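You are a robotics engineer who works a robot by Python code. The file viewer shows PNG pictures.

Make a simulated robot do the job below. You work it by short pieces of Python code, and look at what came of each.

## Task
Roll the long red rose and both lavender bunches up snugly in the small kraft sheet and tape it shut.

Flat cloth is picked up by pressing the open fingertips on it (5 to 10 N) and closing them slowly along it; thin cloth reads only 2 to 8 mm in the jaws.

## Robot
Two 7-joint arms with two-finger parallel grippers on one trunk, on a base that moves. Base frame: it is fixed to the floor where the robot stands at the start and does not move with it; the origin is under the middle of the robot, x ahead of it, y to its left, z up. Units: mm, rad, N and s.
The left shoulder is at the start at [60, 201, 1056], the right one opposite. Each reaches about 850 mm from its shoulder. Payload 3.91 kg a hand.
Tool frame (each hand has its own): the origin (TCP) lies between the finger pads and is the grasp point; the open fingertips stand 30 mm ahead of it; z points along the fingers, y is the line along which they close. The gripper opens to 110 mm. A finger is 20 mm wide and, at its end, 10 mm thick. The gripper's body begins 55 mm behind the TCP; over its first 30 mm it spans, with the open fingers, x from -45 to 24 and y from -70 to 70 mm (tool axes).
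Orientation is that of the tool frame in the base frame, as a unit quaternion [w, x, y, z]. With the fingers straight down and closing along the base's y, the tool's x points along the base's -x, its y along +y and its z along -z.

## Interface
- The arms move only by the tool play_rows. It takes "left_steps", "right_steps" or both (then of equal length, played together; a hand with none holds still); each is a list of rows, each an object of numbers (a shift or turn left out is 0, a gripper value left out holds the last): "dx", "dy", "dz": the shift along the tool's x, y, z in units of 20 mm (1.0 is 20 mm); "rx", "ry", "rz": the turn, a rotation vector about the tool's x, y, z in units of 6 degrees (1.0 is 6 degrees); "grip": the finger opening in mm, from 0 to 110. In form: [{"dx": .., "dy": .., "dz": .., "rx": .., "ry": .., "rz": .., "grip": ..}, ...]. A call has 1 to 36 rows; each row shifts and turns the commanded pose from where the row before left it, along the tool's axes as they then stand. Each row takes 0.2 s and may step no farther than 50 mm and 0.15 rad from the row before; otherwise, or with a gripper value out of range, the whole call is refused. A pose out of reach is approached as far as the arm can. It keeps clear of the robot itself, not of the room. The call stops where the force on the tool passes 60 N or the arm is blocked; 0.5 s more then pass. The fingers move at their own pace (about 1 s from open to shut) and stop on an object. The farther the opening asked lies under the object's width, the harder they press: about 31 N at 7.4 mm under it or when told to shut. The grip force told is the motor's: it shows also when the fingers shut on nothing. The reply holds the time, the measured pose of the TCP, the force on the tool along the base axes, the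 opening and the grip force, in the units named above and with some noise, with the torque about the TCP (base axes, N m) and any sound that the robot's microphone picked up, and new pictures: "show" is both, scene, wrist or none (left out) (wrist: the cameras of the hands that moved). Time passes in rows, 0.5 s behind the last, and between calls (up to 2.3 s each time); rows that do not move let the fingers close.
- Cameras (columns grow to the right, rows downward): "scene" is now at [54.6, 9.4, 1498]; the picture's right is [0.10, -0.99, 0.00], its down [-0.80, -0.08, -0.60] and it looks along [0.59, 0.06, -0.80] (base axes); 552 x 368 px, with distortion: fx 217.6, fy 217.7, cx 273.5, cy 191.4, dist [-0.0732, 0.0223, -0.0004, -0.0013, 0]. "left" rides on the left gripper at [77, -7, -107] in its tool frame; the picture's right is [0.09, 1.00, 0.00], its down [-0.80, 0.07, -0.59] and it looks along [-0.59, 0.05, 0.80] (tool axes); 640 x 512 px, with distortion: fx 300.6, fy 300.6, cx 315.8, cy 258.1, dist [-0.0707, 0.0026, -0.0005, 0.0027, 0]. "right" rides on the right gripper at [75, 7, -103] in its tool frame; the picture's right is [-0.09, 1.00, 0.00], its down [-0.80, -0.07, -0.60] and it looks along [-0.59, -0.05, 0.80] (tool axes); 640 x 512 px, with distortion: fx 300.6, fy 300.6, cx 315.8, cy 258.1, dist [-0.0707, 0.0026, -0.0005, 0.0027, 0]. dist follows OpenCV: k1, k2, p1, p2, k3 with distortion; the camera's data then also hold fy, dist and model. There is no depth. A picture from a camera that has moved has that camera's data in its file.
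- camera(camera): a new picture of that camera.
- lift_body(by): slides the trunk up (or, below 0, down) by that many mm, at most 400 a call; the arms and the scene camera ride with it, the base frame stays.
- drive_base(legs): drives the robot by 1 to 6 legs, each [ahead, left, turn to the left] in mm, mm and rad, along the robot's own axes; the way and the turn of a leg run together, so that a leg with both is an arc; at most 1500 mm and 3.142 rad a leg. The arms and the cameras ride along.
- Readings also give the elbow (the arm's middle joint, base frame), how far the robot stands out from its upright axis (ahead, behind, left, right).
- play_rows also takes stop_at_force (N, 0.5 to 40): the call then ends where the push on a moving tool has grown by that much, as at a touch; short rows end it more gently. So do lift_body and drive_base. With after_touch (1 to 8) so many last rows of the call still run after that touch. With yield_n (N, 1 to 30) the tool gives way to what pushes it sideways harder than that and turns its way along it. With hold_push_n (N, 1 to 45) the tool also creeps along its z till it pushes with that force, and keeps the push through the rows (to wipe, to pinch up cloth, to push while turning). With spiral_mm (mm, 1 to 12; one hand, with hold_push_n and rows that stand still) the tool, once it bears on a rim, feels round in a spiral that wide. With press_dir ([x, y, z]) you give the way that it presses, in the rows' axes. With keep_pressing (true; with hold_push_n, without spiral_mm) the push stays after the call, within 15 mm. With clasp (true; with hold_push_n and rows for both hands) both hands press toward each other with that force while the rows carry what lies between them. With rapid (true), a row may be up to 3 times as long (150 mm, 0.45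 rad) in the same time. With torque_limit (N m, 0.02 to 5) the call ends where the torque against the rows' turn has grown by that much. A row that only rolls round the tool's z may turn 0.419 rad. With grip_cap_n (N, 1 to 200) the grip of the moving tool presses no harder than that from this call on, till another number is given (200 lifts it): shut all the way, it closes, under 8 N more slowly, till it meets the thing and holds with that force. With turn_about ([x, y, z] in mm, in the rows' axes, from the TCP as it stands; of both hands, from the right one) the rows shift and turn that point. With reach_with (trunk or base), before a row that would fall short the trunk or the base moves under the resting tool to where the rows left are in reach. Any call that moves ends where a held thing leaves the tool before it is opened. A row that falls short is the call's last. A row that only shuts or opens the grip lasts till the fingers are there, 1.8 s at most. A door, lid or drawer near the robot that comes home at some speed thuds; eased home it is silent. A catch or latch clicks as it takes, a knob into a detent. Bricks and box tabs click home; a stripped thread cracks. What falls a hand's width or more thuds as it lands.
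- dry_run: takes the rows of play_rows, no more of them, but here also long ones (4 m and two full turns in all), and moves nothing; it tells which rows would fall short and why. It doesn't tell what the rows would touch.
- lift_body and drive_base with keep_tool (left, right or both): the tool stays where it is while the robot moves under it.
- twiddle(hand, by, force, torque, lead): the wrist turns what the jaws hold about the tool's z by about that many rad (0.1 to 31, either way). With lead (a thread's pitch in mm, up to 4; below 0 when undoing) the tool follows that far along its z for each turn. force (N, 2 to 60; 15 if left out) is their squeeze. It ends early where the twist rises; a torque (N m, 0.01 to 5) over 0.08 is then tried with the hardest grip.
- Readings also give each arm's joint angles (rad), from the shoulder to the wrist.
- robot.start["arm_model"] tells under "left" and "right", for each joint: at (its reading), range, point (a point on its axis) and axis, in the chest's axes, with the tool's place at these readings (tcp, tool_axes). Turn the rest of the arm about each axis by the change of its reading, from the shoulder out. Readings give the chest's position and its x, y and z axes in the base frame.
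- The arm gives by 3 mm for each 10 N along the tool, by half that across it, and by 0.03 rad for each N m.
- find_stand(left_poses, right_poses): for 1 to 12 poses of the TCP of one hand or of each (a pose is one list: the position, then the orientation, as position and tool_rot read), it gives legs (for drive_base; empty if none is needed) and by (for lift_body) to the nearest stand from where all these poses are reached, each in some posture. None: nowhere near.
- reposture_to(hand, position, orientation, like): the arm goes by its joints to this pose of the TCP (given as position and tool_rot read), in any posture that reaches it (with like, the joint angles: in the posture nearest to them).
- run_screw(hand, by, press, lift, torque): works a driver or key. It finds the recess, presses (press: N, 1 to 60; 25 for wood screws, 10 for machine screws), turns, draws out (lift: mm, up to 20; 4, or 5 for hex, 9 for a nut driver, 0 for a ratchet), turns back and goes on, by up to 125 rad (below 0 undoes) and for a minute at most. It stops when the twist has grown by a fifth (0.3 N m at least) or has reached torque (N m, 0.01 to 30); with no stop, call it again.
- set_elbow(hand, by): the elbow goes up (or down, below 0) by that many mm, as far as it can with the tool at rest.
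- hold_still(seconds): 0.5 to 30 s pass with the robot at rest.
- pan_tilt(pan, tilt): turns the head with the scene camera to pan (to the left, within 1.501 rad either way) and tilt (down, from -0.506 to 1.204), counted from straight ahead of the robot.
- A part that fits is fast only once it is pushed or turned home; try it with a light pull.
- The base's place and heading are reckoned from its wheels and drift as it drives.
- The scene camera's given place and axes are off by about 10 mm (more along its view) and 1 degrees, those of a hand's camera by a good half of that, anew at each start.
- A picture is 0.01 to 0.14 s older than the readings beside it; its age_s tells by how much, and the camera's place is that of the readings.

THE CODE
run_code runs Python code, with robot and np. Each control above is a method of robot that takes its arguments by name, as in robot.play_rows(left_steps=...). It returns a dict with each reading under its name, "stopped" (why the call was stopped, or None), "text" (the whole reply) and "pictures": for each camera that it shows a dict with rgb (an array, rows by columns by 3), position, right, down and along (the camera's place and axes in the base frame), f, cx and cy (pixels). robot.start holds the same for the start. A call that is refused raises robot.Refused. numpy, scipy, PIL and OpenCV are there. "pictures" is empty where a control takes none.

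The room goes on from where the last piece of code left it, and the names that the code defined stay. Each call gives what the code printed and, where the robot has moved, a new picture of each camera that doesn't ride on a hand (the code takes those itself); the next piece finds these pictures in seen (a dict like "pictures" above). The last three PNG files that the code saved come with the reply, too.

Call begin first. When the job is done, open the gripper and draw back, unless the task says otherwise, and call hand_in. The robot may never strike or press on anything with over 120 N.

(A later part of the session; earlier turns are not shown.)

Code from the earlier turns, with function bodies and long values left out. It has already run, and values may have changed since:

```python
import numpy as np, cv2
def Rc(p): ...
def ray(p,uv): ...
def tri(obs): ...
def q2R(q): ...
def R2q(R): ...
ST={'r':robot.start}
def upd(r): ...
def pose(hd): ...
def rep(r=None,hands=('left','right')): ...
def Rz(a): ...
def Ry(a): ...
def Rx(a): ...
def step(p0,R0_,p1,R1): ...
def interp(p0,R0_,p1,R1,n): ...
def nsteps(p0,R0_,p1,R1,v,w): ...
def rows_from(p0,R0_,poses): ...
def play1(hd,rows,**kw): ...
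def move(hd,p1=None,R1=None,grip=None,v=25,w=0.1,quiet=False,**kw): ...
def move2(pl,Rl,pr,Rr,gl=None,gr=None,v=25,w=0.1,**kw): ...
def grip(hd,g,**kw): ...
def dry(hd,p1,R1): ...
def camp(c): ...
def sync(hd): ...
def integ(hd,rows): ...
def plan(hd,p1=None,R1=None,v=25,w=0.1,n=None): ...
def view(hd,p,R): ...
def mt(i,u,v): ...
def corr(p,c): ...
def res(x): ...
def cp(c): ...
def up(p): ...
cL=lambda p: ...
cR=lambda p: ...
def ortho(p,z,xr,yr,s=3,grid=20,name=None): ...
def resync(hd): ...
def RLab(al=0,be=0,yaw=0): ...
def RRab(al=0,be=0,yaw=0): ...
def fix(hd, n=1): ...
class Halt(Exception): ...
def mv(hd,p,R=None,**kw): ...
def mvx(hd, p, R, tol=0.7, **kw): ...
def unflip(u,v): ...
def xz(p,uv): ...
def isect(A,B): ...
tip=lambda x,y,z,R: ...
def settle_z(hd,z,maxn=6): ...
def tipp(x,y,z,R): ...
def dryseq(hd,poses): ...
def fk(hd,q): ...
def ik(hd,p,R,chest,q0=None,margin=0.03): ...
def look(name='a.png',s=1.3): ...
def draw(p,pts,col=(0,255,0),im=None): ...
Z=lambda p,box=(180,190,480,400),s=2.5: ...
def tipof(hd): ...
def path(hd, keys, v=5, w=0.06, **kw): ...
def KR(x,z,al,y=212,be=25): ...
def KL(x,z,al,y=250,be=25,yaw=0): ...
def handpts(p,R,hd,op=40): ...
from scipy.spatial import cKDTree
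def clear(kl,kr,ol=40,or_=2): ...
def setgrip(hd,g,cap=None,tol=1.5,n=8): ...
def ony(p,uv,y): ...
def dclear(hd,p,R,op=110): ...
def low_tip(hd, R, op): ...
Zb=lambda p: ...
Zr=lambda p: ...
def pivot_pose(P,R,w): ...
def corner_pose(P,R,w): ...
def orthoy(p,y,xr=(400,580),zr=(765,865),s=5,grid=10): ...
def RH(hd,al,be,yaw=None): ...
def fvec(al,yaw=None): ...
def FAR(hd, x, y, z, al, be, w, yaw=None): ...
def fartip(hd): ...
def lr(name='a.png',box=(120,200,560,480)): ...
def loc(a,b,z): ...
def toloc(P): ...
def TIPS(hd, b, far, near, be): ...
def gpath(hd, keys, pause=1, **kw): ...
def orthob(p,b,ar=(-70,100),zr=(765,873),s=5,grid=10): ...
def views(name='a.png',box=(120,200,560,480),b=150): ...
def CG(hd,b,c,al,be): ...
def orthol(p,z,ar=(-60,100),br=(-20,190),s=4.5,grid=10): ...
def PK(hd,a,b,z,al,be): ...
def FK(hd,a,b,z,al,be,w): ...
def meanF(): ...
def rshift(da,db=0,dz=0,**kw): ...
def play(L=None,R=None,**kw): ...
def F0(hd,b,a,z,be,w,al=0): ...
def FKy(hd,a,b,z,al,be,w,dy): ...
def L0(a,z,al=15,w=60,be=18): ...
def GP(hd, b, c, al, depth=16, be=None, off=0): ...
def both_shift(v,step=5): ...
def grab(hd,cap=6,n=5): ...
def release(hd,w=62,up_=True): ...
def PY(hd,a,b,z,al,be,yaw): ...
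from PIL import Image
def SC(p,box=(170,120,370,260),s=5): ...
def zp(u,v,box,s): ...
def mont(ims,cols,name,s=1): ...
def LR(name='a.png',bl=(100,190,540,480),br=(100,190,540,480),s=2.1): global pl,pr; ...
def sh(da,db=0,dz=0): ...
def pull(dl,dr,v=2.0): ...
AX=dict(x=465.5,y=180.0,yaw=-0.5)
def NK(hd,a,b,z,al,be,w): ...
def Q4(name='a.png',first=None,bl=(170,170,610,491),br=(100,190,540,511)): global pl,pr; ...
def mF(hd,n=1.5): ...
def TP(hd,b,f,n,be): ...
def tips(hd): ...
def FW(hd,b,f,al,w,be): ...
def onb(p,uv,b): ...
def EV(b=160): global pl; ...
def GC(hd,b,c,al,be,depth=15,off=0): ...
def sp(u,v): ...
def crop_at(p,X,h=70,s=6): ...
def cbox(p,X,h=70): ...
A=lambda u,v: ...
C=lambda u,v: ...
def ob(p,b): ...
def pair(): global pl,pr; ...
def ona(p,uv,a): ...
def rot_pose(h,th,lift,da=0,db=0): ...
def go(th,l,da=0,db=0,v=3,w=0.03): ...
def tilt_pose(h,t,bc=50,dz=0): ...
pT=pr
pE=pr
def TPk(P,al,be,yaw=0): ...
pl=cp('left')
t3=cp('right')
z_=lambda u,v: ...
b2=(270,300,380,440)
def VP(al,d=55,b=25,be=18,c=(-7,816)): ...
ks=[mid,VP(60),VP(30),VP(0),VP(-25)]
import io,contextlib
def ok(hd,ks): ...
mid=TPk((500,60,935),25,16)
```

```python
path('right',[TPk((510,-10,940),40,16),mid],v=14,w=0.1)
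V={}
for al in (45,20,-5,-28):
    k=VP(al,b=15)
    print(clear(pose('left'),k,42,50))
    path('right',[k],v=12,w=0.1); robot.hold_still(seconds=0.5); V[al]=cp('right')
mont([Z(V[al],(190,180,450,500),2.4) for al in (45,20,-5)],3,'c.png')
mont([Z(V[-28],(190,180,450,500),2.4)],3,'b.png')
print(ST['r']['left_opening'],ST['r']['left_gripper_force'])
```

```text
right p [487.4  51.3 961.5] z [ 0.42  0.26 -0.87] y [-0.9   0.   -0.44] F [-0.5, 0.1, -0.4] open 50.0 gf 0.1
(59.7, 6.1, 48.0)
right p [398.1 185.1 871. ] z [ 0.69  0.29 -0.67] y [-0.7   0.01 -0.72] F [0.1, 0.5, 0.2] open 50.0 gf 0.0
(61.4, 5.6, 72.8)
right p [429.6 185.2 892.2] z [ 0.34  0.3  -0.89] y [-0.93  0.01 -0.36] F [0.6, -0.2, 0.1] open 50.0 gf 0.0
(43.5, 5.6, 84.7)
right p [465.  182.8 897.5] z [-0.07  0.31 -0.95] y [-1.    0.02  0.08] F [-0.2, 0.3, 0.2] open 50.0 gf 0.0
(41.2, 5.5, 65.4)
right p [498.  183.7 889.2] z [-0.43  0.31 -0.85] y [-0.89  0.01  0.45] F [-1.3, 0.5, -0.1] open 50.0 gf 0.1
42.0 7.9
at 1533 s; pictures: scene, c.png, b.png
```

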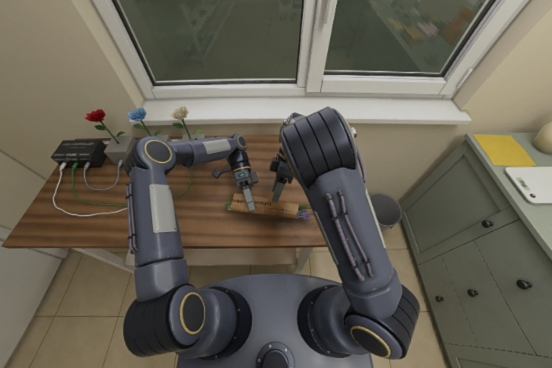

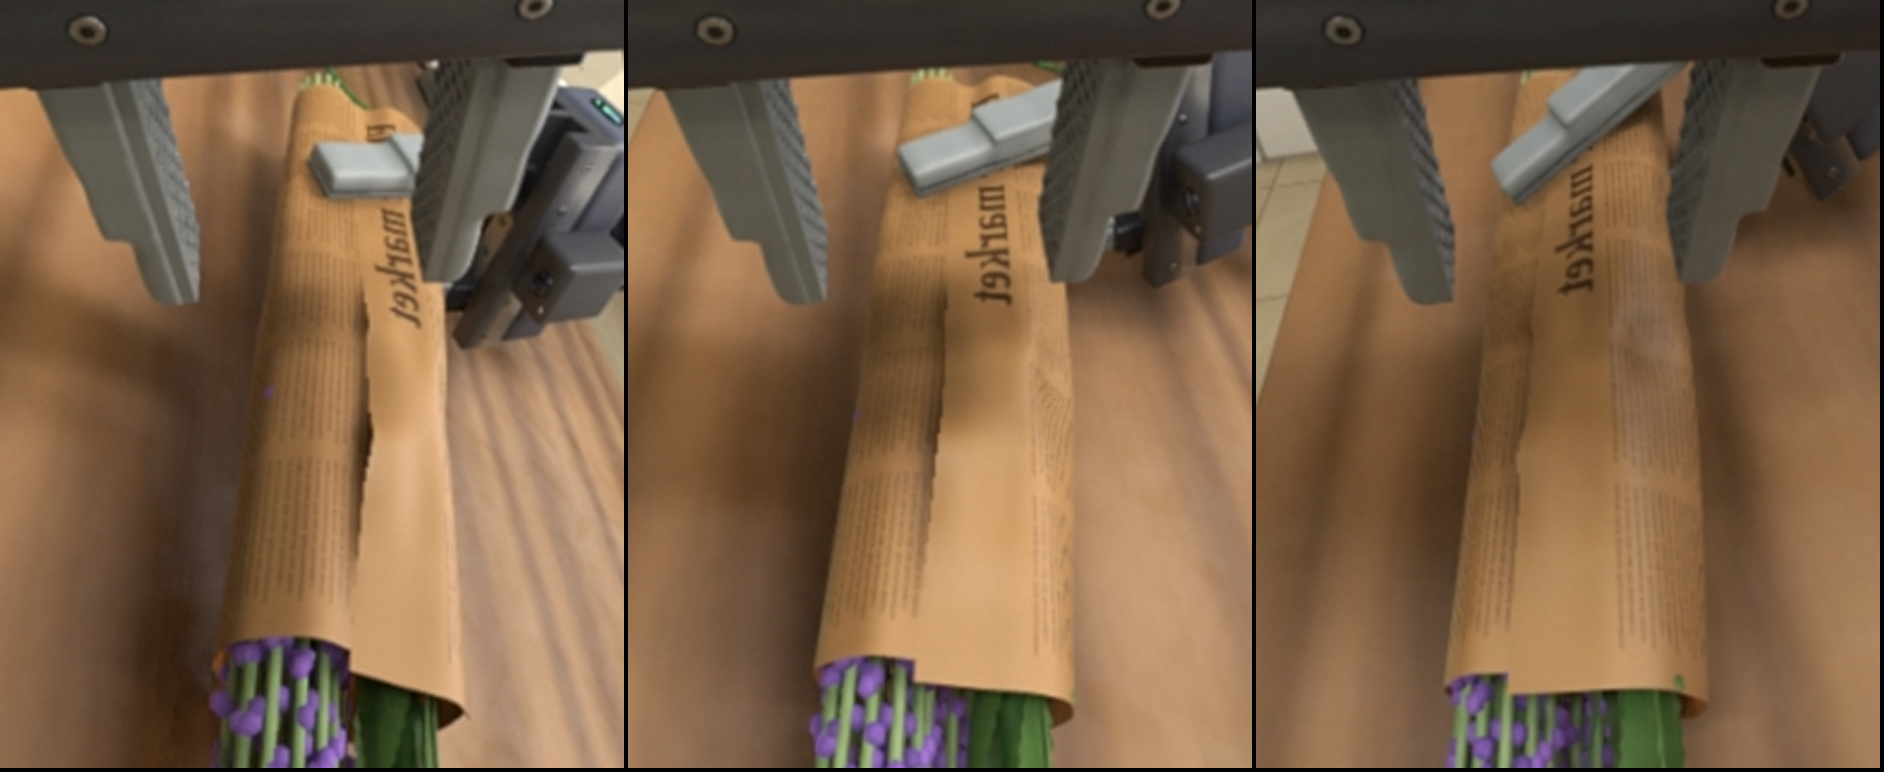

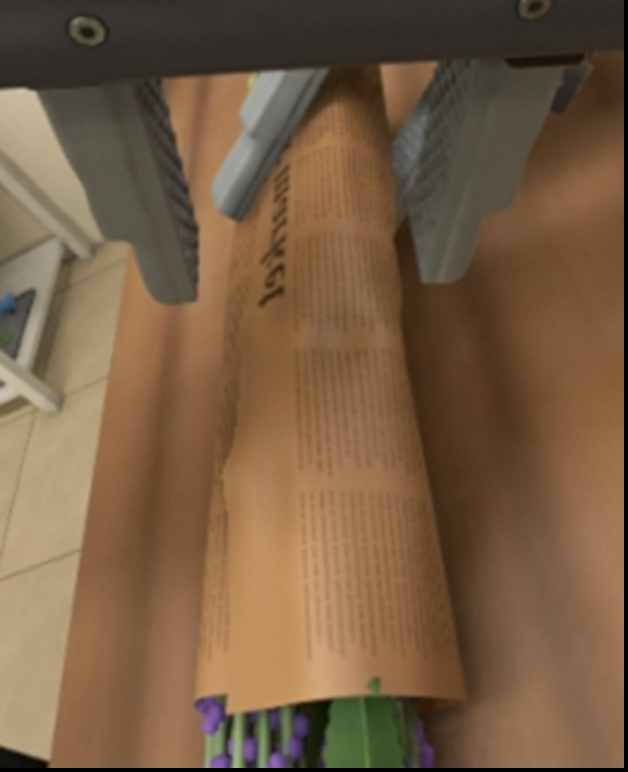

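```python
from scipy.ndimage import uniform_filter, gaussian_filter
def samp(p,Ploc,g):
    P=Ploc.reshape(-1,3)@Rz(AX['yaw']).T+[AX['x'],AX['y'],0]
    c=(P-p['position'])@Rc(p); n=c[:,:2]/np.maximum(c[:,2:],1e-3); r2=(n**2).sum(1,keepdims=True)
    k1,k2,p1,p2,_=p['dist']; x,y_=n[:,:1],n[:,1:]; f=1+k1*r2+k2*r2**2
    u=(x*f+2*p1*x*y_+p2*(r2+2*x*x))*p['f']+p['cx']; v=(y_*f+p1*(r2+2*y_*y_)+2*p2*x*y_)*p['fy']+p['cy']
    s=Ploc.shape[:-1]
    return cv2.remap(g,u.reshape(s).astype('f4'),v.reshape(s).astype('f4'),cv2.INTER_LINEAR)
def hp(p):
    g=p['rgb'].astype('f4').mean(2); return np.log(gaussian_filter(g,0.9)+5)-np.log(gaussian_filter(g,5)+5)
def section(V,pairs,b0,c,hb=22,slope=(0.12,0.07)):
    th=np.arange(0,200,1.5); bs=np.arange(b0-hb,b0+hb,0.7); rs=np.arange(12,36,0.5)
    G={k:hp(V[k]) for k in V}; out={}
    TH,B=np.meshgrid(np.radians(th),bs)
    for k1,k2 in pairs:
        S=[]
        for r in rs:
            P=np.stack([c[0]+slope[0]*(B-b0)+r*np.cos(TH),B,c[1]+slope[1]*(B-b0)+r*np.sin(TH)],-1)
            i1=samp(V[k1],P,G[k1]); i2=samp(V[k2],P,G[k2])
            f=lambda x: uniform_filter(x.mean(0),11)
            m1,m2=f(i1),f(i2)
            S.append((f(i1*i2)-m1*m2)/np.sqrt((f(i1*i1)-m1**2)*(f(i2*i2)-m2**2)+1e-9))
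        out[(k1,k2)]=np.array(S)
    return th,rs,out
th,rs,out=section(V,[(45,20),(20,-5),(-5,-28)],30,(-8,816))
ims=[cv2.resize((np.clip(o[::-1],0,1)**2*255).astype('u1'),None,fx=8,fy=6,interpolation=cv2.INTER_NEAREST) for o in out.values()]
mont([np.dstack([i]*3) for i in ims],1,'c.png')
for t in range(20,190,10):
    i=np.argmin(abs(th-t)); print(t,[(rs[o[:,i].argmax()],round(float(o[:,i].max()),2)) for o in out.values()])
mont([orthol(V[20],838,(-50,30),(-70,110),5),orthol(V[-5],838,(-50,30),(-70,110),5)],1,'b.png')
```

```text
20 [(np.float64(32.0), 0.42), (np.float64(32.0), 0.23), (np.float64(23.0), 0.8)]
30 [(np.float64(15.0), 0.28), (np.float64(34.5), 0.53), (np.float64(26.5), 0.51)]
40 [(np.float64(14.5), 0.19), (np.float64(35.5), 0.67), (np.float64(35.0), 0.52)]
50 [(np.float64(34.5), 0.4), (np.float64(35.5), 0.51), (np.float64(35.5), 0.47)]
60 [(np.float64(34.0), 0.8), (np.float64(34.5), 0.7), (np.float64(35.5), 0.55)]
70 [(np.float64(34.0), 0.4), (np.float64(33.5), 0.74), (np.float64(35.5), 0.53)]
80 [(np.float64(17.5), 0.38), (np.float64(29.5), 0.79), (np.float64(33.5), 0.52)]
90 [(np.float64(27.0), 0.26), (np.float64(28.0), 0.71), (np.float64(32.5), 0.57)]
100 [(np.float64(26.0), 0.87), (np.float64(26.0), 0.84), (np.float64(31.5), 0.59)]
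110 [(np.float64(26.0), 0.93), (np.float64(26.0), 0.84), (np.float64(21.5), 0.45)]
120 [(np.float64(27.0), 0.25), (np.float64(24.5), 0.67), (np.float64(26.0), 0.39)]
130 [(np.float64(29.0), 0.58), (np.float64(22.5), 0.5), (np.float64(25.0), 0.64)]
140 [(np.float64(25.5), 0.62), (np.float64(18.0), 0.45), (np.float64(29.0), 0.86)]
150 [(np.float64(20.5), 0.81), (np.float64(15.5), 0.58), (np.float64(27.5), 0.91)]
160 [(np.float64(18.0), 0.72), (np.float64(14.5), 0.66), (np.float64(31.5), 0.82)]
170 [(np.float64(31.5), 0.69), (np.float64(24.0), 0.8), (np.float64(32.0), 0.7)]
180 [(np.float64(35.5), 0.52), (np.float64(25.5), 0.77), (np.float64(24.0), 0.79)]
at 1533 s; pictures: c.png, b.png
```

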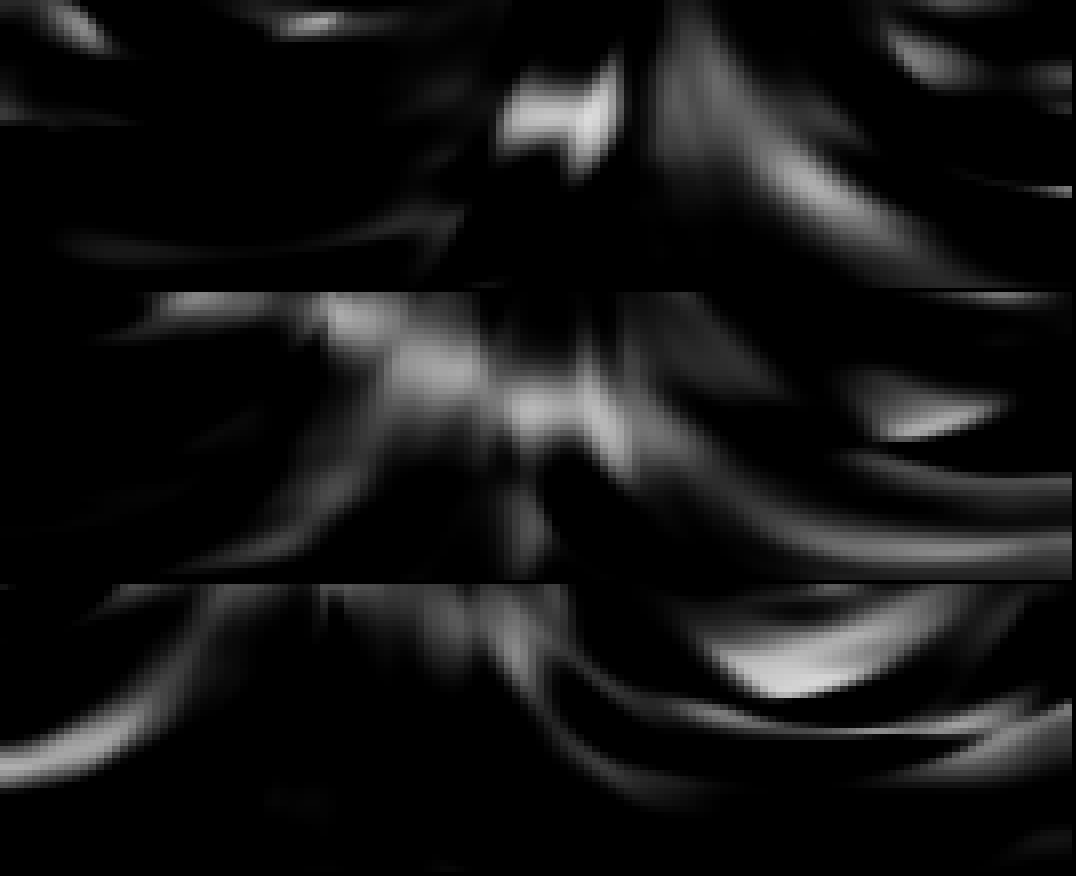

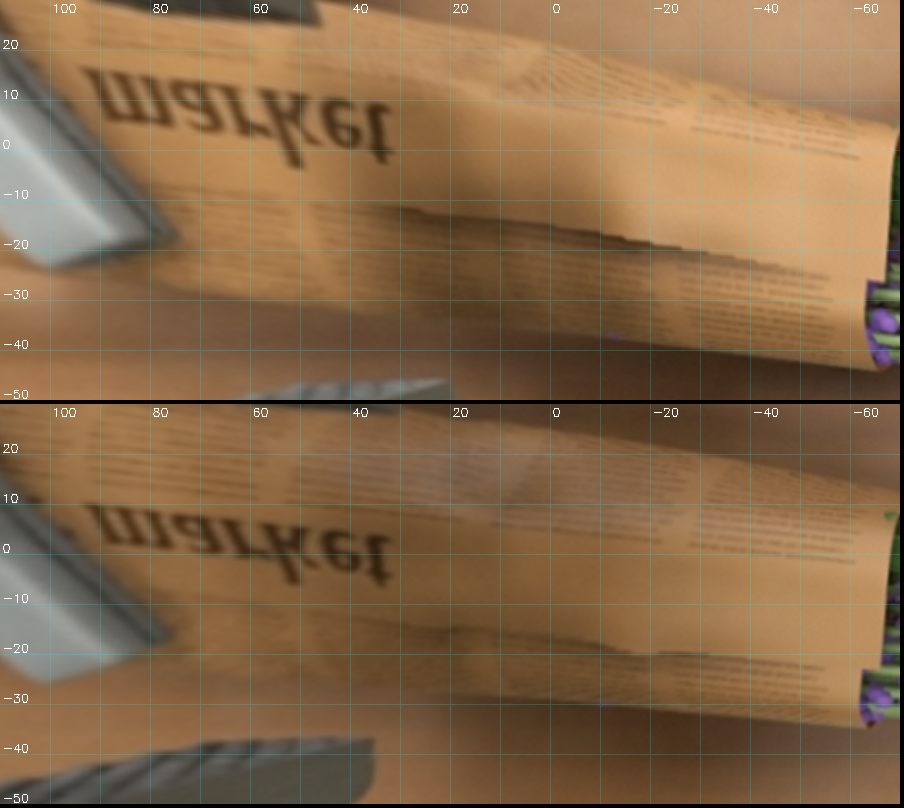

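```python
bV=(190,180,450,500)
def zl(al,u,v): 
    off={45:0,20:628,-5:1256,-28:0}[al]; return zp(u-off,v,bV,2.4)
def lineb(p,uv1,uv2,b):
    o=Rz(-AX['yaw'])@(p['position']-[AX['x'],AX['y'],0]); d1=Rz(-AX['yaw'])@ray(p,uv1); d2=Rz(-AX['yaw'])@ray(p,uv2)
    n=np.cross(d1,d2); n/=np.hypot(n[0],n[2])
    return n[0],n[2],n@o-n[1]*b   # n0*a+n2*z=c
L={'rear':{45:((268,290),(256,360)),20:((876,260),(866,340)),-5:((1491,250),(1483,330)),-28:((231,250),(225,330))},
   'front':{45:((442,300),(445,370)),20:((1065,290),(1071,350)),-5:((1683,290),(1691,360)),-28:((398,260),(404,350))},
   'seam':{45:((362,250),(369,330)),20:((948,260),(945,340)),-5:((1534,250),(1531,330))}}
img=np.full((800,900,3),255,'u1'); f_=lambda a,z:(int((a+50)*9),int((865-z)*9))
for a in range(-50,50,10): cv2.line(img,f_(a,776),f_(a,865),(220,220,220),1); cv2.putText(img,str(a),(f_(a,0)[0],12),0,0.45,(0,0,0),1)
for z in range(780,865,10): cv2.line(img,f_(-50,z),f_(50,z),(220,220,220),1); cv2.putText(img,str(z),(0,f_(0,z)[1]),0,0.45,(0,0,0),1)
for nm,col in (('rear',(0,0,255)),('front',(0,160,0)),('seam',(255,0,0))):
    for al,(q1,q2) in L[nm].items():
        n0,n2,c=lineb(V[al],zl(al,*q1),zl(al,*q2),35)
        cv2.line(img,f_((c-n2*770)/n0,770),f_((c-n2*870)/n0,870),col,1)
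X,e=tri([(V[45],zl(45,391,322)),(V[20],zl(20,976,297)),(V[-5],zl(-5,1560,288)),(V[-28],zl(-28,259,301))]); print('t',toloc(X),e); q=toloc(X); cv2.circle(img,f_(q[0],q[2]),5,(0,0,0),-1)
X,e=tri([(V[45],zl(45,419,324)),(V[20],zl(20,1010,301)),(V[-5],zl(-5,1592,292)),(V[-28],zl(-28,283,297))]); print('t foot',toloc(X),e); q=toloc(X); cv2.circle(img,f_(q[0],q[2]),5,(0,0,0),-1)
X,e=tri([(V[45],zl(45,352,679)),(V[20],zl(20,914,684)),(V[-5],zl(-5,1508,694)),(V[-28],zl(-28,226,712))]); print('flap corner',toloc(X),e)
X,e=tri([(V[45],zl(45,269,392)),(V[20],zl(20,856,412)),(V[-5],zl(-5,1474,437))]); print('bud',toloc(X),e)
X,e=tri([(V[20],zl(20,1033,480)),(V[-5],zl(-5,1615,486)),(V[-28],zl(-28,300,490))]); print('text corner',toloc(X),e)
X,e=tri([(V[-5],zl(-5,1613,340)),(V[-28],zl(-28,297,348))]); print('text corner2',toloc(X),e)
Image.fromarray(img).save('c.png'); print(tips('left'))
```

```text
t [ -5.5  26.3 845.2] [2.2, 0.9, 0.9, 2.2]
t foot [  2.5  23.8 847.5] [1.4, 0.7, 1.3, 0.5]
flap corner [-24.4 -64.6 832.7] [0.4, 0.8, 0.8, 0.8]
bud [-3.29e+01  4.00e-01  8.22e+02] [0.6, 0.5, 0.1]
text corner [  1.2 -30.2 844.4] [1.5, 1.5, 0.1]
text corner2 [  6.1   2.8 850.1] [0.1, 0.1]
[array([  1.3,  85.8, 796.4]), array([-18.5,  85.4, 833.5])]
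at 1533 s; pictures: c.png
```

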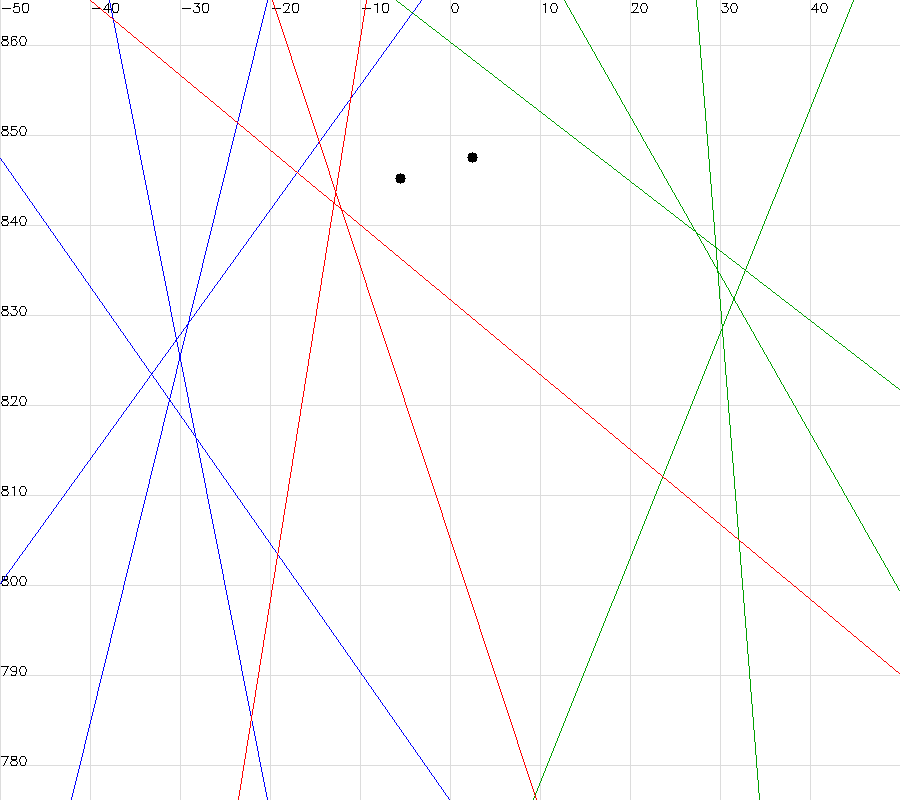

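```python
def RK(a,b,z,al,be=5,yaw=-7.5):
    R=RRab(al,be,yaw); return loc(a,b,z)-30*R[:,2],R
kl=pose('left')
for be in (5,10):
  for b in (30,40):
    print(be,b,[(al,clear(kl,RK(-8,b,844,al,be),42,4)[0],clear(kl,RK(-8,b,844,al,be),42,50)[0]) for al in (0,10,20,35,50)])
for al in (10,25,40,50):
    print(al,ok('right',[VP(0,b=15),RK(-20,38,880,al),RK(-8,38,844,al)]))
tip0=np.array([557.3,-35.2,908.]); dS=np.array([595.1-557.3,0,848.8-908]); dS/=np.linalg.norm(dS); print(np.degrees(np.arctan2(dS[0],-dS[2])))
print(ok('right',[VP(0,b=15),mid,TPk(tip0-30*dS,31,0),TPk(tip0+32*dS,31,0)]))
print(RRab(20,5,-7.5).round(3))
```

```text
5 30 [(0, 10.4, 10.4), (10, 13.2, 13.2), (20, 26.3, 26.3), (35, 34.7, 35.6), (50, 34.9, 35.9)]
5 40 [(0, 3.0, 3.0), (10, 6.5, 6.5), (20, 23.9, 23.9), (35, 24.7, 26.5), (50, 24.9, 26.7)]
10 30 [(0, 18.4, 18.4), (10, 20.7, 20.7), (20, 32.1, 32.1), (35, 34.7, 35.7), (50, 35.0, 36.0)]
10 40 [(0, 10.8, 10.8), (10, 11.9, 11.9), (20, 24.7, 25.9), (35, 24.7, 26.6), (50, 25.0, 26.7)]
10 OK
25 OK
40 right hand would fall short: row 2, 3 (row 2: the arm would meet the robot's body; short by 15.0 mm and 0.244 rad; another posture of the ar
50 right hand would fall short: row 2 (row 2: the arm would meet the robot's body; short by 15.0 mm and 0.297 rad; another posture of the arm r
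32.558781315561546
OK
[[-0.1   -0.932  0.349]
 [-0.992  0.123  0.042]
 [-0.082 -0.342 -0.936]]
at 1533 s; pictures: scene
```

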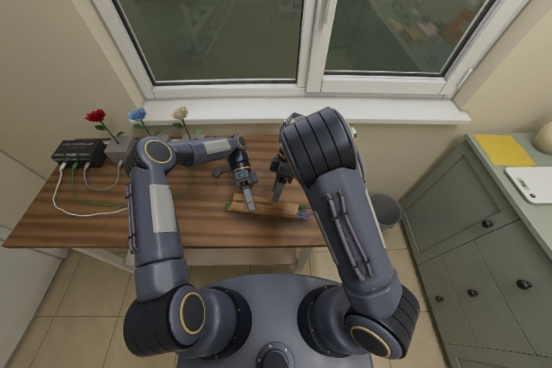

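```python
for be in (5,9):
  for al in (30,35,40,45,50):
    print(be,al,ok('right',[VP(0,b=15),RK(0,36,890,20,be),RK(2,36,868,al,be),RK(-4,36,856,al,be)])[:90])
# update dispenser model
def boxpts(x,y,z,d=4):
    g=np.meshgrid(*[np.linspace(a,b,max(2,int((b-a)/d)+1)) for a,b in (x,y,z)]); return np.stack(g,-1).reshape(-1,3)
plate=np.array([[583+s*dS[0],y,864.5+s*dS[2]] for s in range(0,45,3) for y in range(-71,1,3)])
DBODY=np.vstack([plate,boxpts((585,700),(-70,0),(780,797)),boxpts((592,610),(-70,0),(797,835)),boxpts((622,700),(-55,-15),(800,880))])
STRIP=np.array([tip0+s*dS+[0,y,0] for s in range(0,52,3) for y in range(-12,13,3)])
DISP=np.vstack([DBODY,STRIP])
k=TPk(tip0+32*dS,32,0); print(cKDTree(DBODY).query(handpts(*k,'right',20))[0].min())
```

```text
5 30 OK
5 35 right hand would fall short: row 3, 4 (row 3: the arm would meet the robot's body; short b
5 40 right hand would fall short: row 3, 4 (row 3: the arm would meet the robot's body; short b
5 45 right hand would fall short: row 3, 4 (row 3: the arm would meet the robot's body; short b
5 50 right hand would fall short: row 3, 4 (row 3: the arm would meet the robot's body; short b
9 30 OK
9 35 OK
9 40 OK
9 45 OK
9 50 right hand would fall short: row 3, 4 (row 3: the arm would meet the robot's body; short b
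20.341248277197252
at 1533 s; pictures: scene
```

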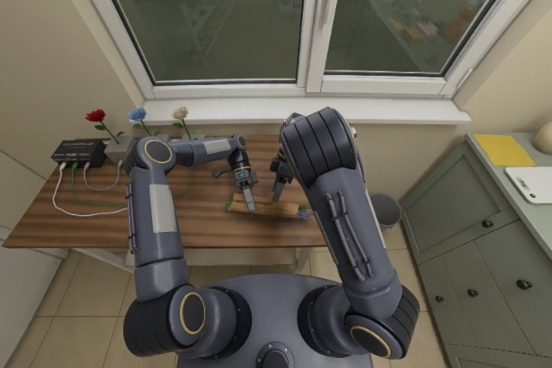

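```python
ks=[VP(0,d=70,b=5),TPk((500,60,945),22,12),TPk(tip0-50*dS,31,2),TPk(tip0-15*dS,31,2)]
print([dclear('right',*k,50) for k in ks], ok('right',ks))
path('right',ks[:3],v=14,w=0.1)
setgrip('right',26,cap=20)
path('right',ks[3:],v=8,w=0.1); robot.hold_still(seconds=0.5)
p=cp('right'); t5=p
mont([Z(p,(220,220,420,420),4.5)],1,'c.png'); print(tipof('right'), tip0-15*dS)
```

```text
[121.1, 91.1, 55.0, 28.6] OK
right p [513.5 -38.5 974.1] z [ 0.53  0.03 -0.85] y [-0.85 -0.   -0.53] F [-0.3, 0.4, 1.3] open 50.0 gf 0.0
right open 25.9 gf 0.0
right p [533.2 -38.3 946.3] z [ 0.52  0.03 -0.85] y [-0.85 -0.   -0.52] F [0.4, 0.0, -0.8] open 25.9 gf 0.0
[548.90805155 -37.44378927 920.75545029] [549.22753124 -35.2        920.64259657]
at 1541 s; pictures: scene, c.png
```

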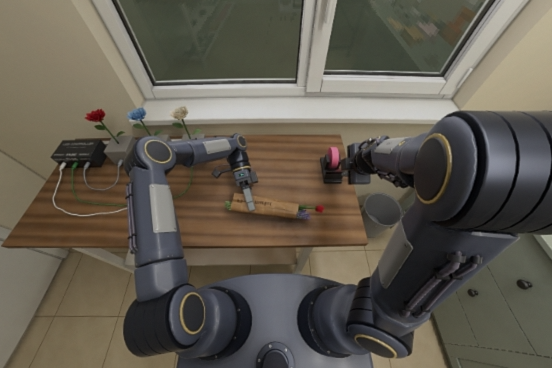

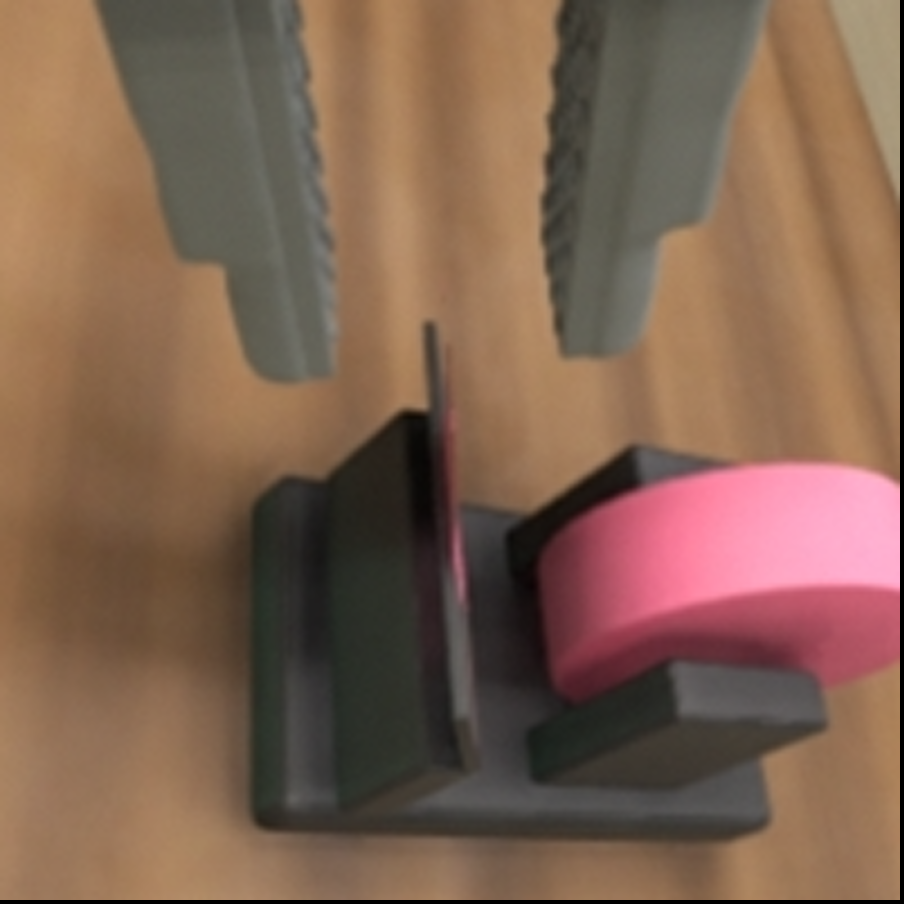

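```python
off=np.array([0.3,2.2,0])
path('right',[TPk(tip0+29*dS+off,31,2)],v=5); robot.hold_still(seconds=0.5)
print(tipof('right'), tip0+29*dS)
p=cp('right'); ps=cp('scene')
mont([Z(p,(220,200,420,400),4.5),cv2.resize(ps['rgb'][130:200,300:370],None,fx=12,fy=12,interpolation=cv2.INTER_CUBIC)],2,'c.png'); F0=mF('right'); print(F0)
```

```text
right p [556.3 -36.7 909.6] z [ 0.52  0.03 -0.85] y [-0.85 -0.   -0.52] F [0.5, -0.2, -0.3] open 25.9 gf 0.1
[572.00805155 -35.84378927 884.05545029] [572.90677293 -35.2        883.55764662]
[-0.4  0.9  0.4]
at 1545 s; pictures: scene, c.png
```

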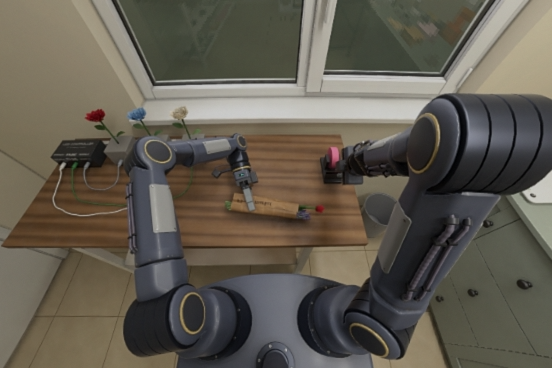

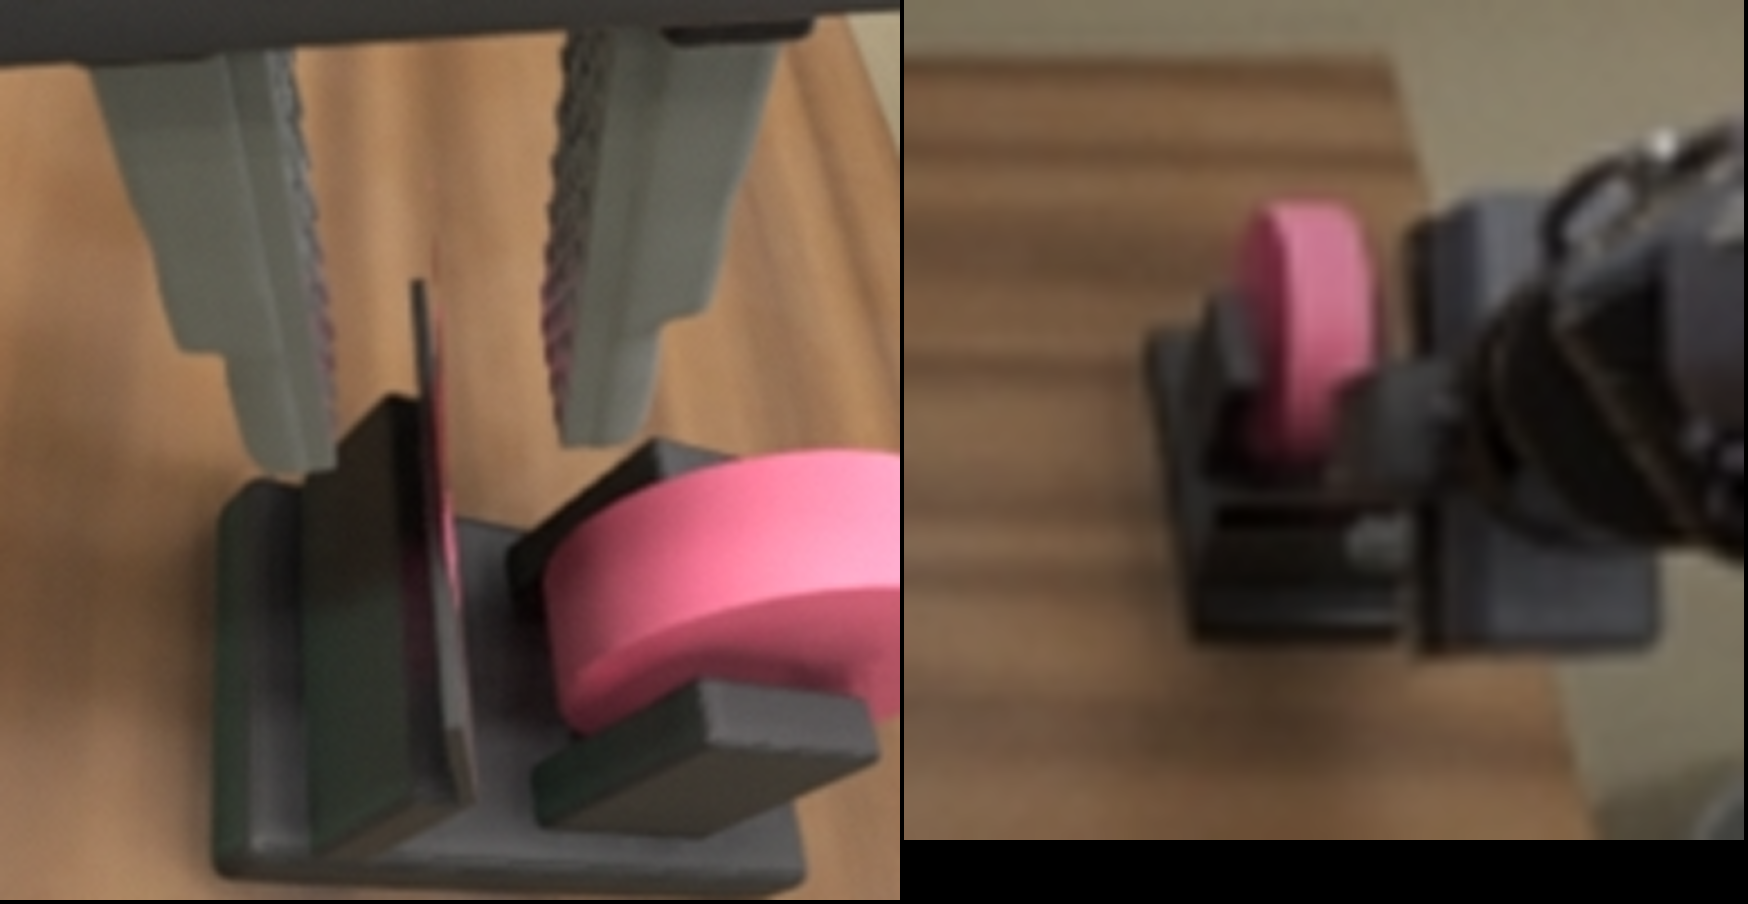

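```python
r=play1('right',[{'grip':14},{},{'grip':6},{},{},{'grip':0},{},{},{},{}],grip_cap_n=20); rep(r,('right',)); print(r['text'][-300:])
print(mF('right'))
p=cp('right')
mont([Z(p,(220,200,420,400),4.5)],2,'c.png')
```

```text
right p [556.3 -34.7 908.9] z [ 0.53  0.03 -0.85] y [-0.85  0.   -0.53] F [-0.5, 0.1, -1.2] open 1.7 gf 18.7
93, -4.189]
trunk travel left (down, up): [-459.0, 131.0]
robot x, y, heading: [65.6, 198.9, -0.009]
stands out: [647.0, 287.0, 367.0, 340.0]
chest position: [65.4, 199.2, 1014.1]
chest axes: [[1.0, -0.0038, -0.0023], [0.0038, 1.0, 0.0], [0.0023, 0.0, 1.0]]
head pan, tilt: [0.0, 1.0]
stops so far: 1
[ 0.2 -0.3  0.6]
at 1550 s; pictures: scene, c.png
```

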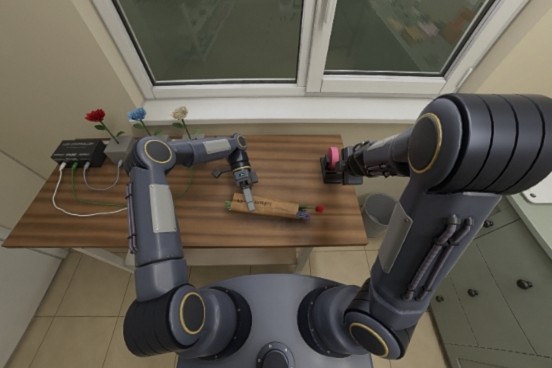

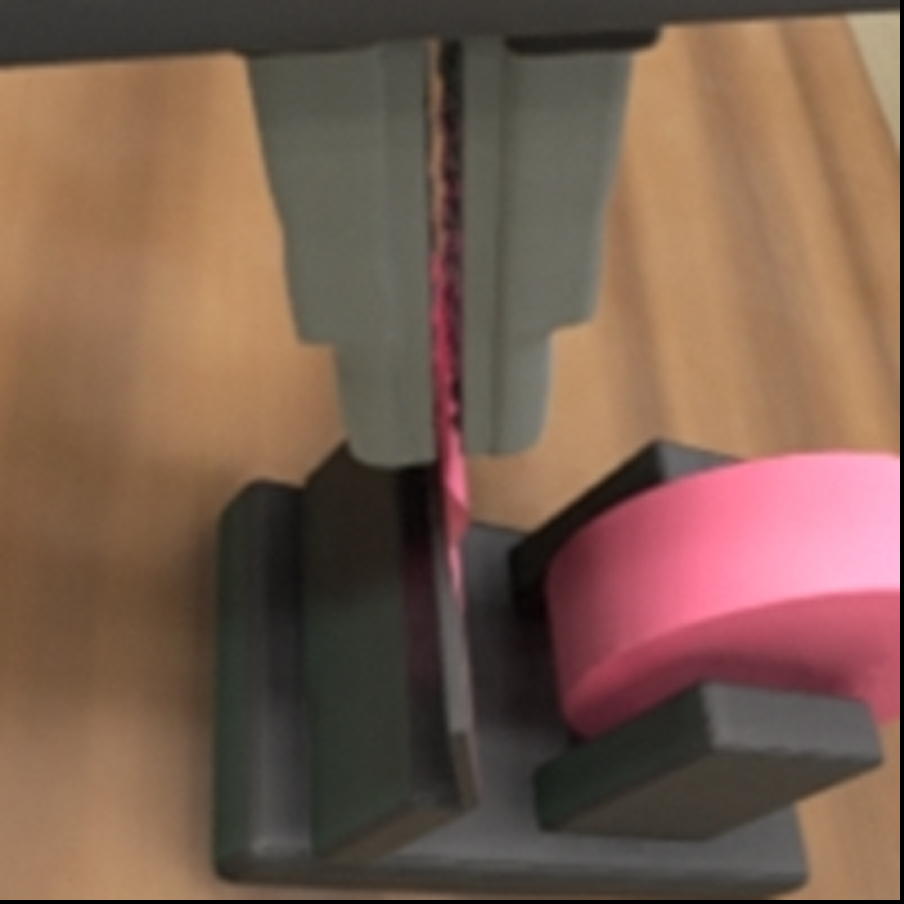

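```python
offc=np.array([0.3,1.0,0])
for P,al in [((578,-35.2,885.5),22),((584,-35.2,887),12),((589,-35.2,889),6)]:
    k=TPk(np.array(P)+offc,al,2); print('cl',round(cKDTree(DBODY).query(handpts(*k,'right',2))[0].min(),1))
    r=path('right',[k],v=3,w=0.05,stop_at_force=8); print(r['stopped'],mF('right',1.0),tipof('right').round(1))
    if r['stopped']: break
p=cp('right')
mont([Z(p,(220,200,420,400),4.5)],2,'c.png')
```

```text
cl 21.0
right p [567.6 -37.5 914.9] z [ 0.39  0.04 -0.92] y [-0.92  0.   -0.39] F [0.4, 1.5, -0.9] open 1.7 gf 18.1
None [ 0.5  1.2 -0.7] [579.1 -36.5 887.2]
cl 21.4
right p [575.5 -36.3 916.6] z [ 0.22  0.03 -0.97] y [-0.97 -0.   -0.22] F [0.0, 1.4, -1.5] open 1.7 gf 19.1
None [ 1.6  0.8 -1.2] [582.1 -35.5 887.3]
cl 23.5
right p [584.5 -37.1 919. ] z [ 0.12  0.03 -0.99] y [-0.99  0.01 -0.12] F [0.3, 0.6, -1.1] open 1.7 gf 18.4
None [0.7 0.4 0. ] [588.1 -36.3 889. ]
at 1556 s; pictures: scene, c.png
```

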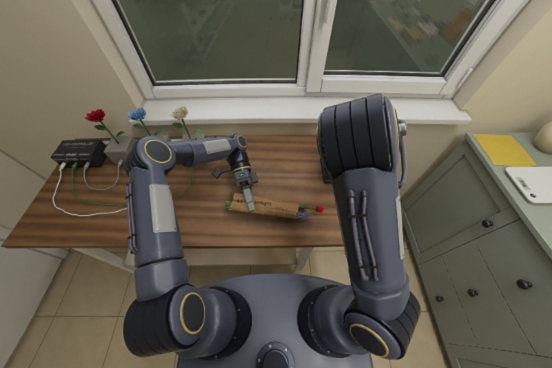

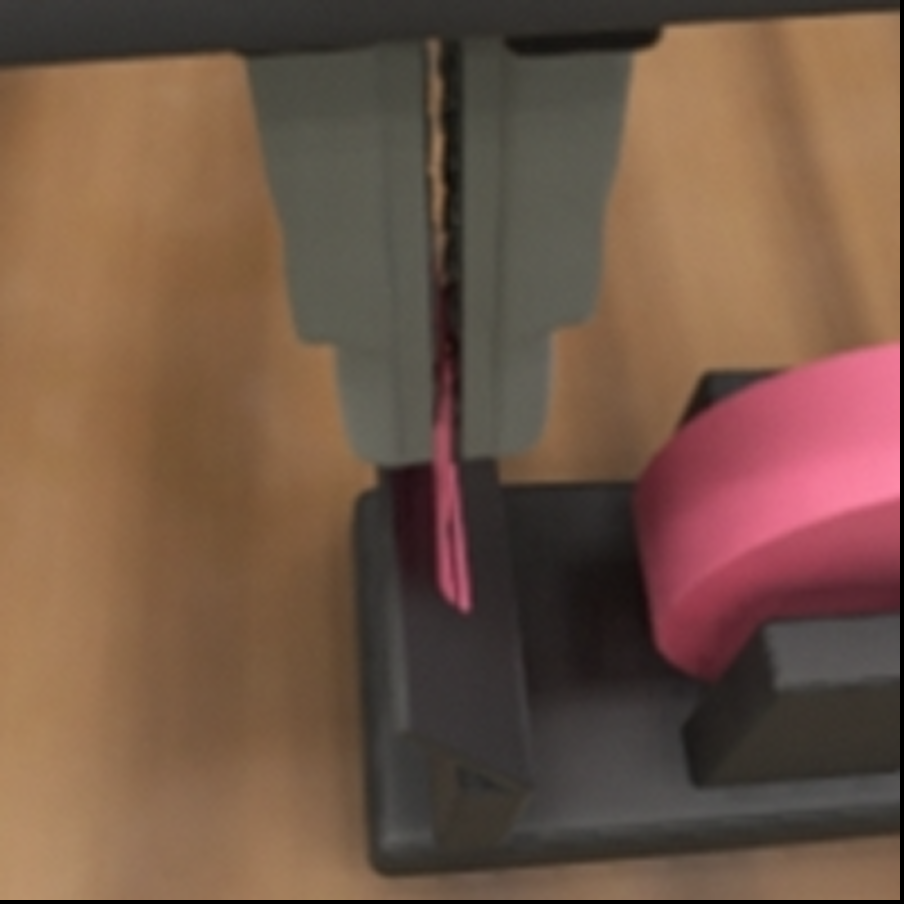

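```python
for P,al in [((593,-35.2,894),5),((594,-35.2,905),5)]:
    k=TPk(np.array(P)+offc,al,2)
    r=path('right',[k],v=3,w=0.05,stop_at_force=8); print(r['stopped'],mF('right',1.0),tipof('right').round(1))
    if r['stopped']: break
p1=cp('right')
if not r['stopped']:
    path('right',[TPk((585,-35,940),8,2)],v=6)
robot.hold_still(seconds=0.6); p=cp('right')
mont([Z(p1,(220,200,420,420),4),Z(p,(220,200,420,420),4)],2,'c.png')
```

```text
right p [587.4 -37.4 924.6] z [ 0.1   0.03 -0.99] y [-0.99  0.01 -0.1 ] F [0.0, -0.7, -0.7] open 1.7 gf 18.3
None [ 0.9  0.1 -0.2] [590.6 -36.4 894.7]
right p [590.4 -35.4 936. ] z [ 0.1   0.03 -0.99] y [-0.99  0.01 -0.1 ] F [0.2, -0.6, -0.9] open 1.7 gf 19.0
None [-0.2  0.2 -1. ] [593.5 -34.5 906.2]
right p [579.4 -37.  971.4] z [ 0.15  0.03 -0.99] y [-0.99  0.   -0.15] F [0.3, 0.3, 0.4] open 1.7 gf 18.7
at 1564 s; pictures: scene, c.png
```

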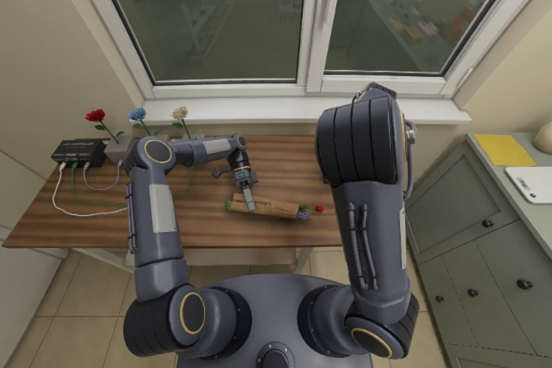

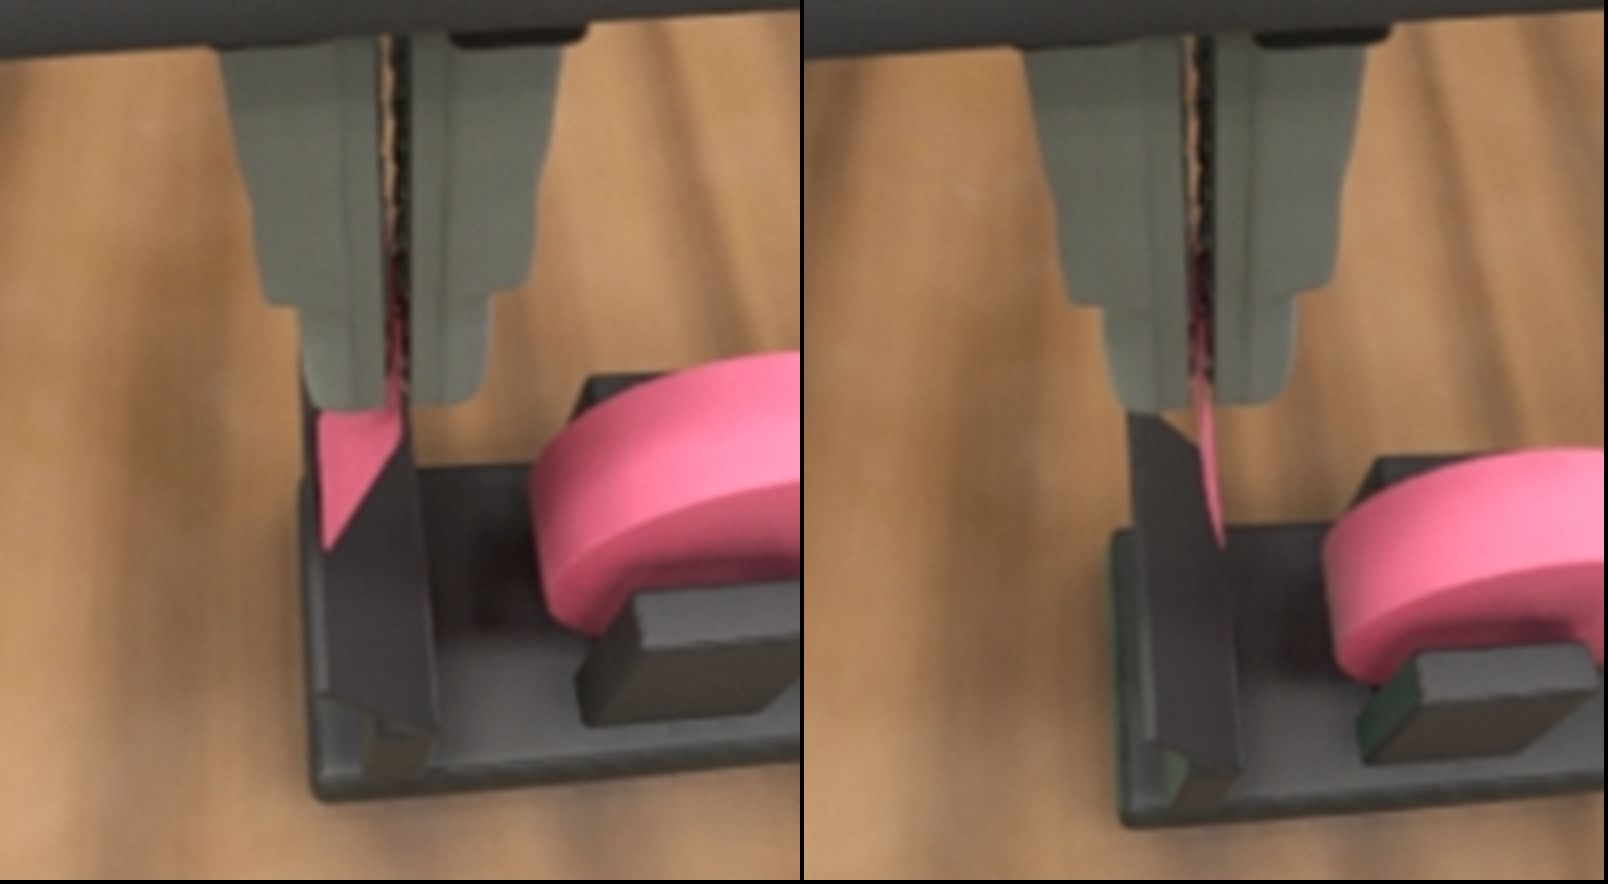

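```python
ks=[TPk((520,60,950),15,9),RK(0,34,915,30,9)]
print(ok('right',ks),[clear(pose('left'),k,42,2) for k in ks])
path('right',ks,v=12,w=0.08); robot.hold_still(seconds=1)
p=cp('right'); pl=cp('left'); ps=cp('scene')
mont([Z(p,(220,190,420,460),3.4),cv2.resize(up(pl),None,fx=1.8,fy=1.8)],2,'c.png')
print(toloc(tipof('right')), ST['r']['left_opening'])
```

```text
right hand would fall short: row 2 (row 2: the arm would meet the robot's body; short by 8.0 mm and 0.017 rad; another posture of the arm re [(177.1, 5.7, 165.6), (38.8, 5.7, 128.1)]
!! off command right [ 2.1 -5.9 -1.6]
["right hand out of reach, approached as far as the arm can: row 25 (row 25: the arm would meet the robot's body; short by 9.0 mm and 0.017 rad)"]
Traceback (most recent call last):
  File "code263", line 3, in <module>
    path('right',ks,v=12,w=0.08); robot.hold_still(seconds=1)
    ~~~~^^^^^^^^^^^^^^^^^^^^^^^^
  File "code52", line 11, in path
    r=play1(hd,rows_from(*CMD[hd],poses),**kw); rep(r,(hd,))
  File "code3", line 45, in play1
    def play1(hd,rows,**kw): return play(L=rows,**kw) if hd=='left' else play(R=rows,**kw)
                                                                         ~~~~^^^^^^^^^^^^^
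  File "code125", line 8, in play
    print([l for l in r['text'].split('\n') if 'reach' in l]); raise Halt('short')
                                                               ^^^^^^^^^^^^^^^^^^^
Halt: short
at 1570 s; pictures: scene
```

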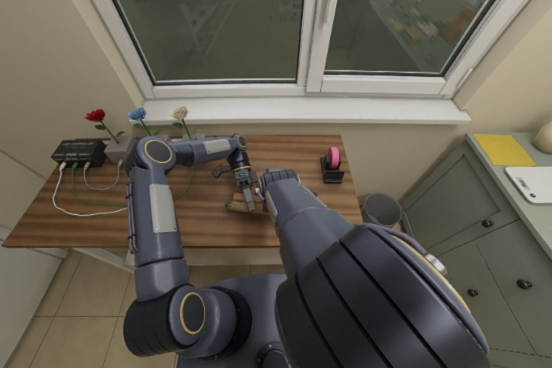

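```python
print(ST['r']['right_elbow'],ST['r']['right_joint angles'],ST['r']['right_contact_force'])
print(toloc(tipof('right')))
r=upd(robot.set_elbow(hand='right',by=-80)); print(r['text'][:300]); print(r['right_elbow'],r['right_joint angles']); rep(r,('right','left'))
```

```text
[111.8, 147.0, 1318.5] [-1.616, 0.801, -1.098, 2.155, -2.588, -0.318, 1.822] [-0.3, -0.5, 0.2]
[  2.1  28.2 913.4]
time_s: 1570.0
left_position: [483.2, 273.9, 828.5]
left_tool_rot: [-0.278, 0.55, 0.652, -0.442]
left_contact_force: [-0.5, -1.1, -0.1]
left_wrist_torque: [0.01, -0.02, -0.01]
left_opening: 41.9
left_gripper_force: 8.1
left_joint angles: [0.166, 1.265, 0.435, 1.166, -0.141, 1.768, -0.946]
left_elbow
[111.5, 141.9, 1319.2] [-1.614, 0.801, -1.096, 2.154, -2.588, -0.318, 1.822]
right p [452.8 205.4 939.2] z [ 0.51  0.09 -0.86] y [-0.86  0.11 -0.5 ] F [0.2, 0.0, -0.4] open 1.7 gf 19.0
left p [483.2 273.9 828.5] z [-0.85 -0.27 -0.45] y [ 0.47  0.   -0.88] F [-0.5, -1.1, -0.1] open 41.9 gf 8.1
at 1570 s; pictures: scene
```

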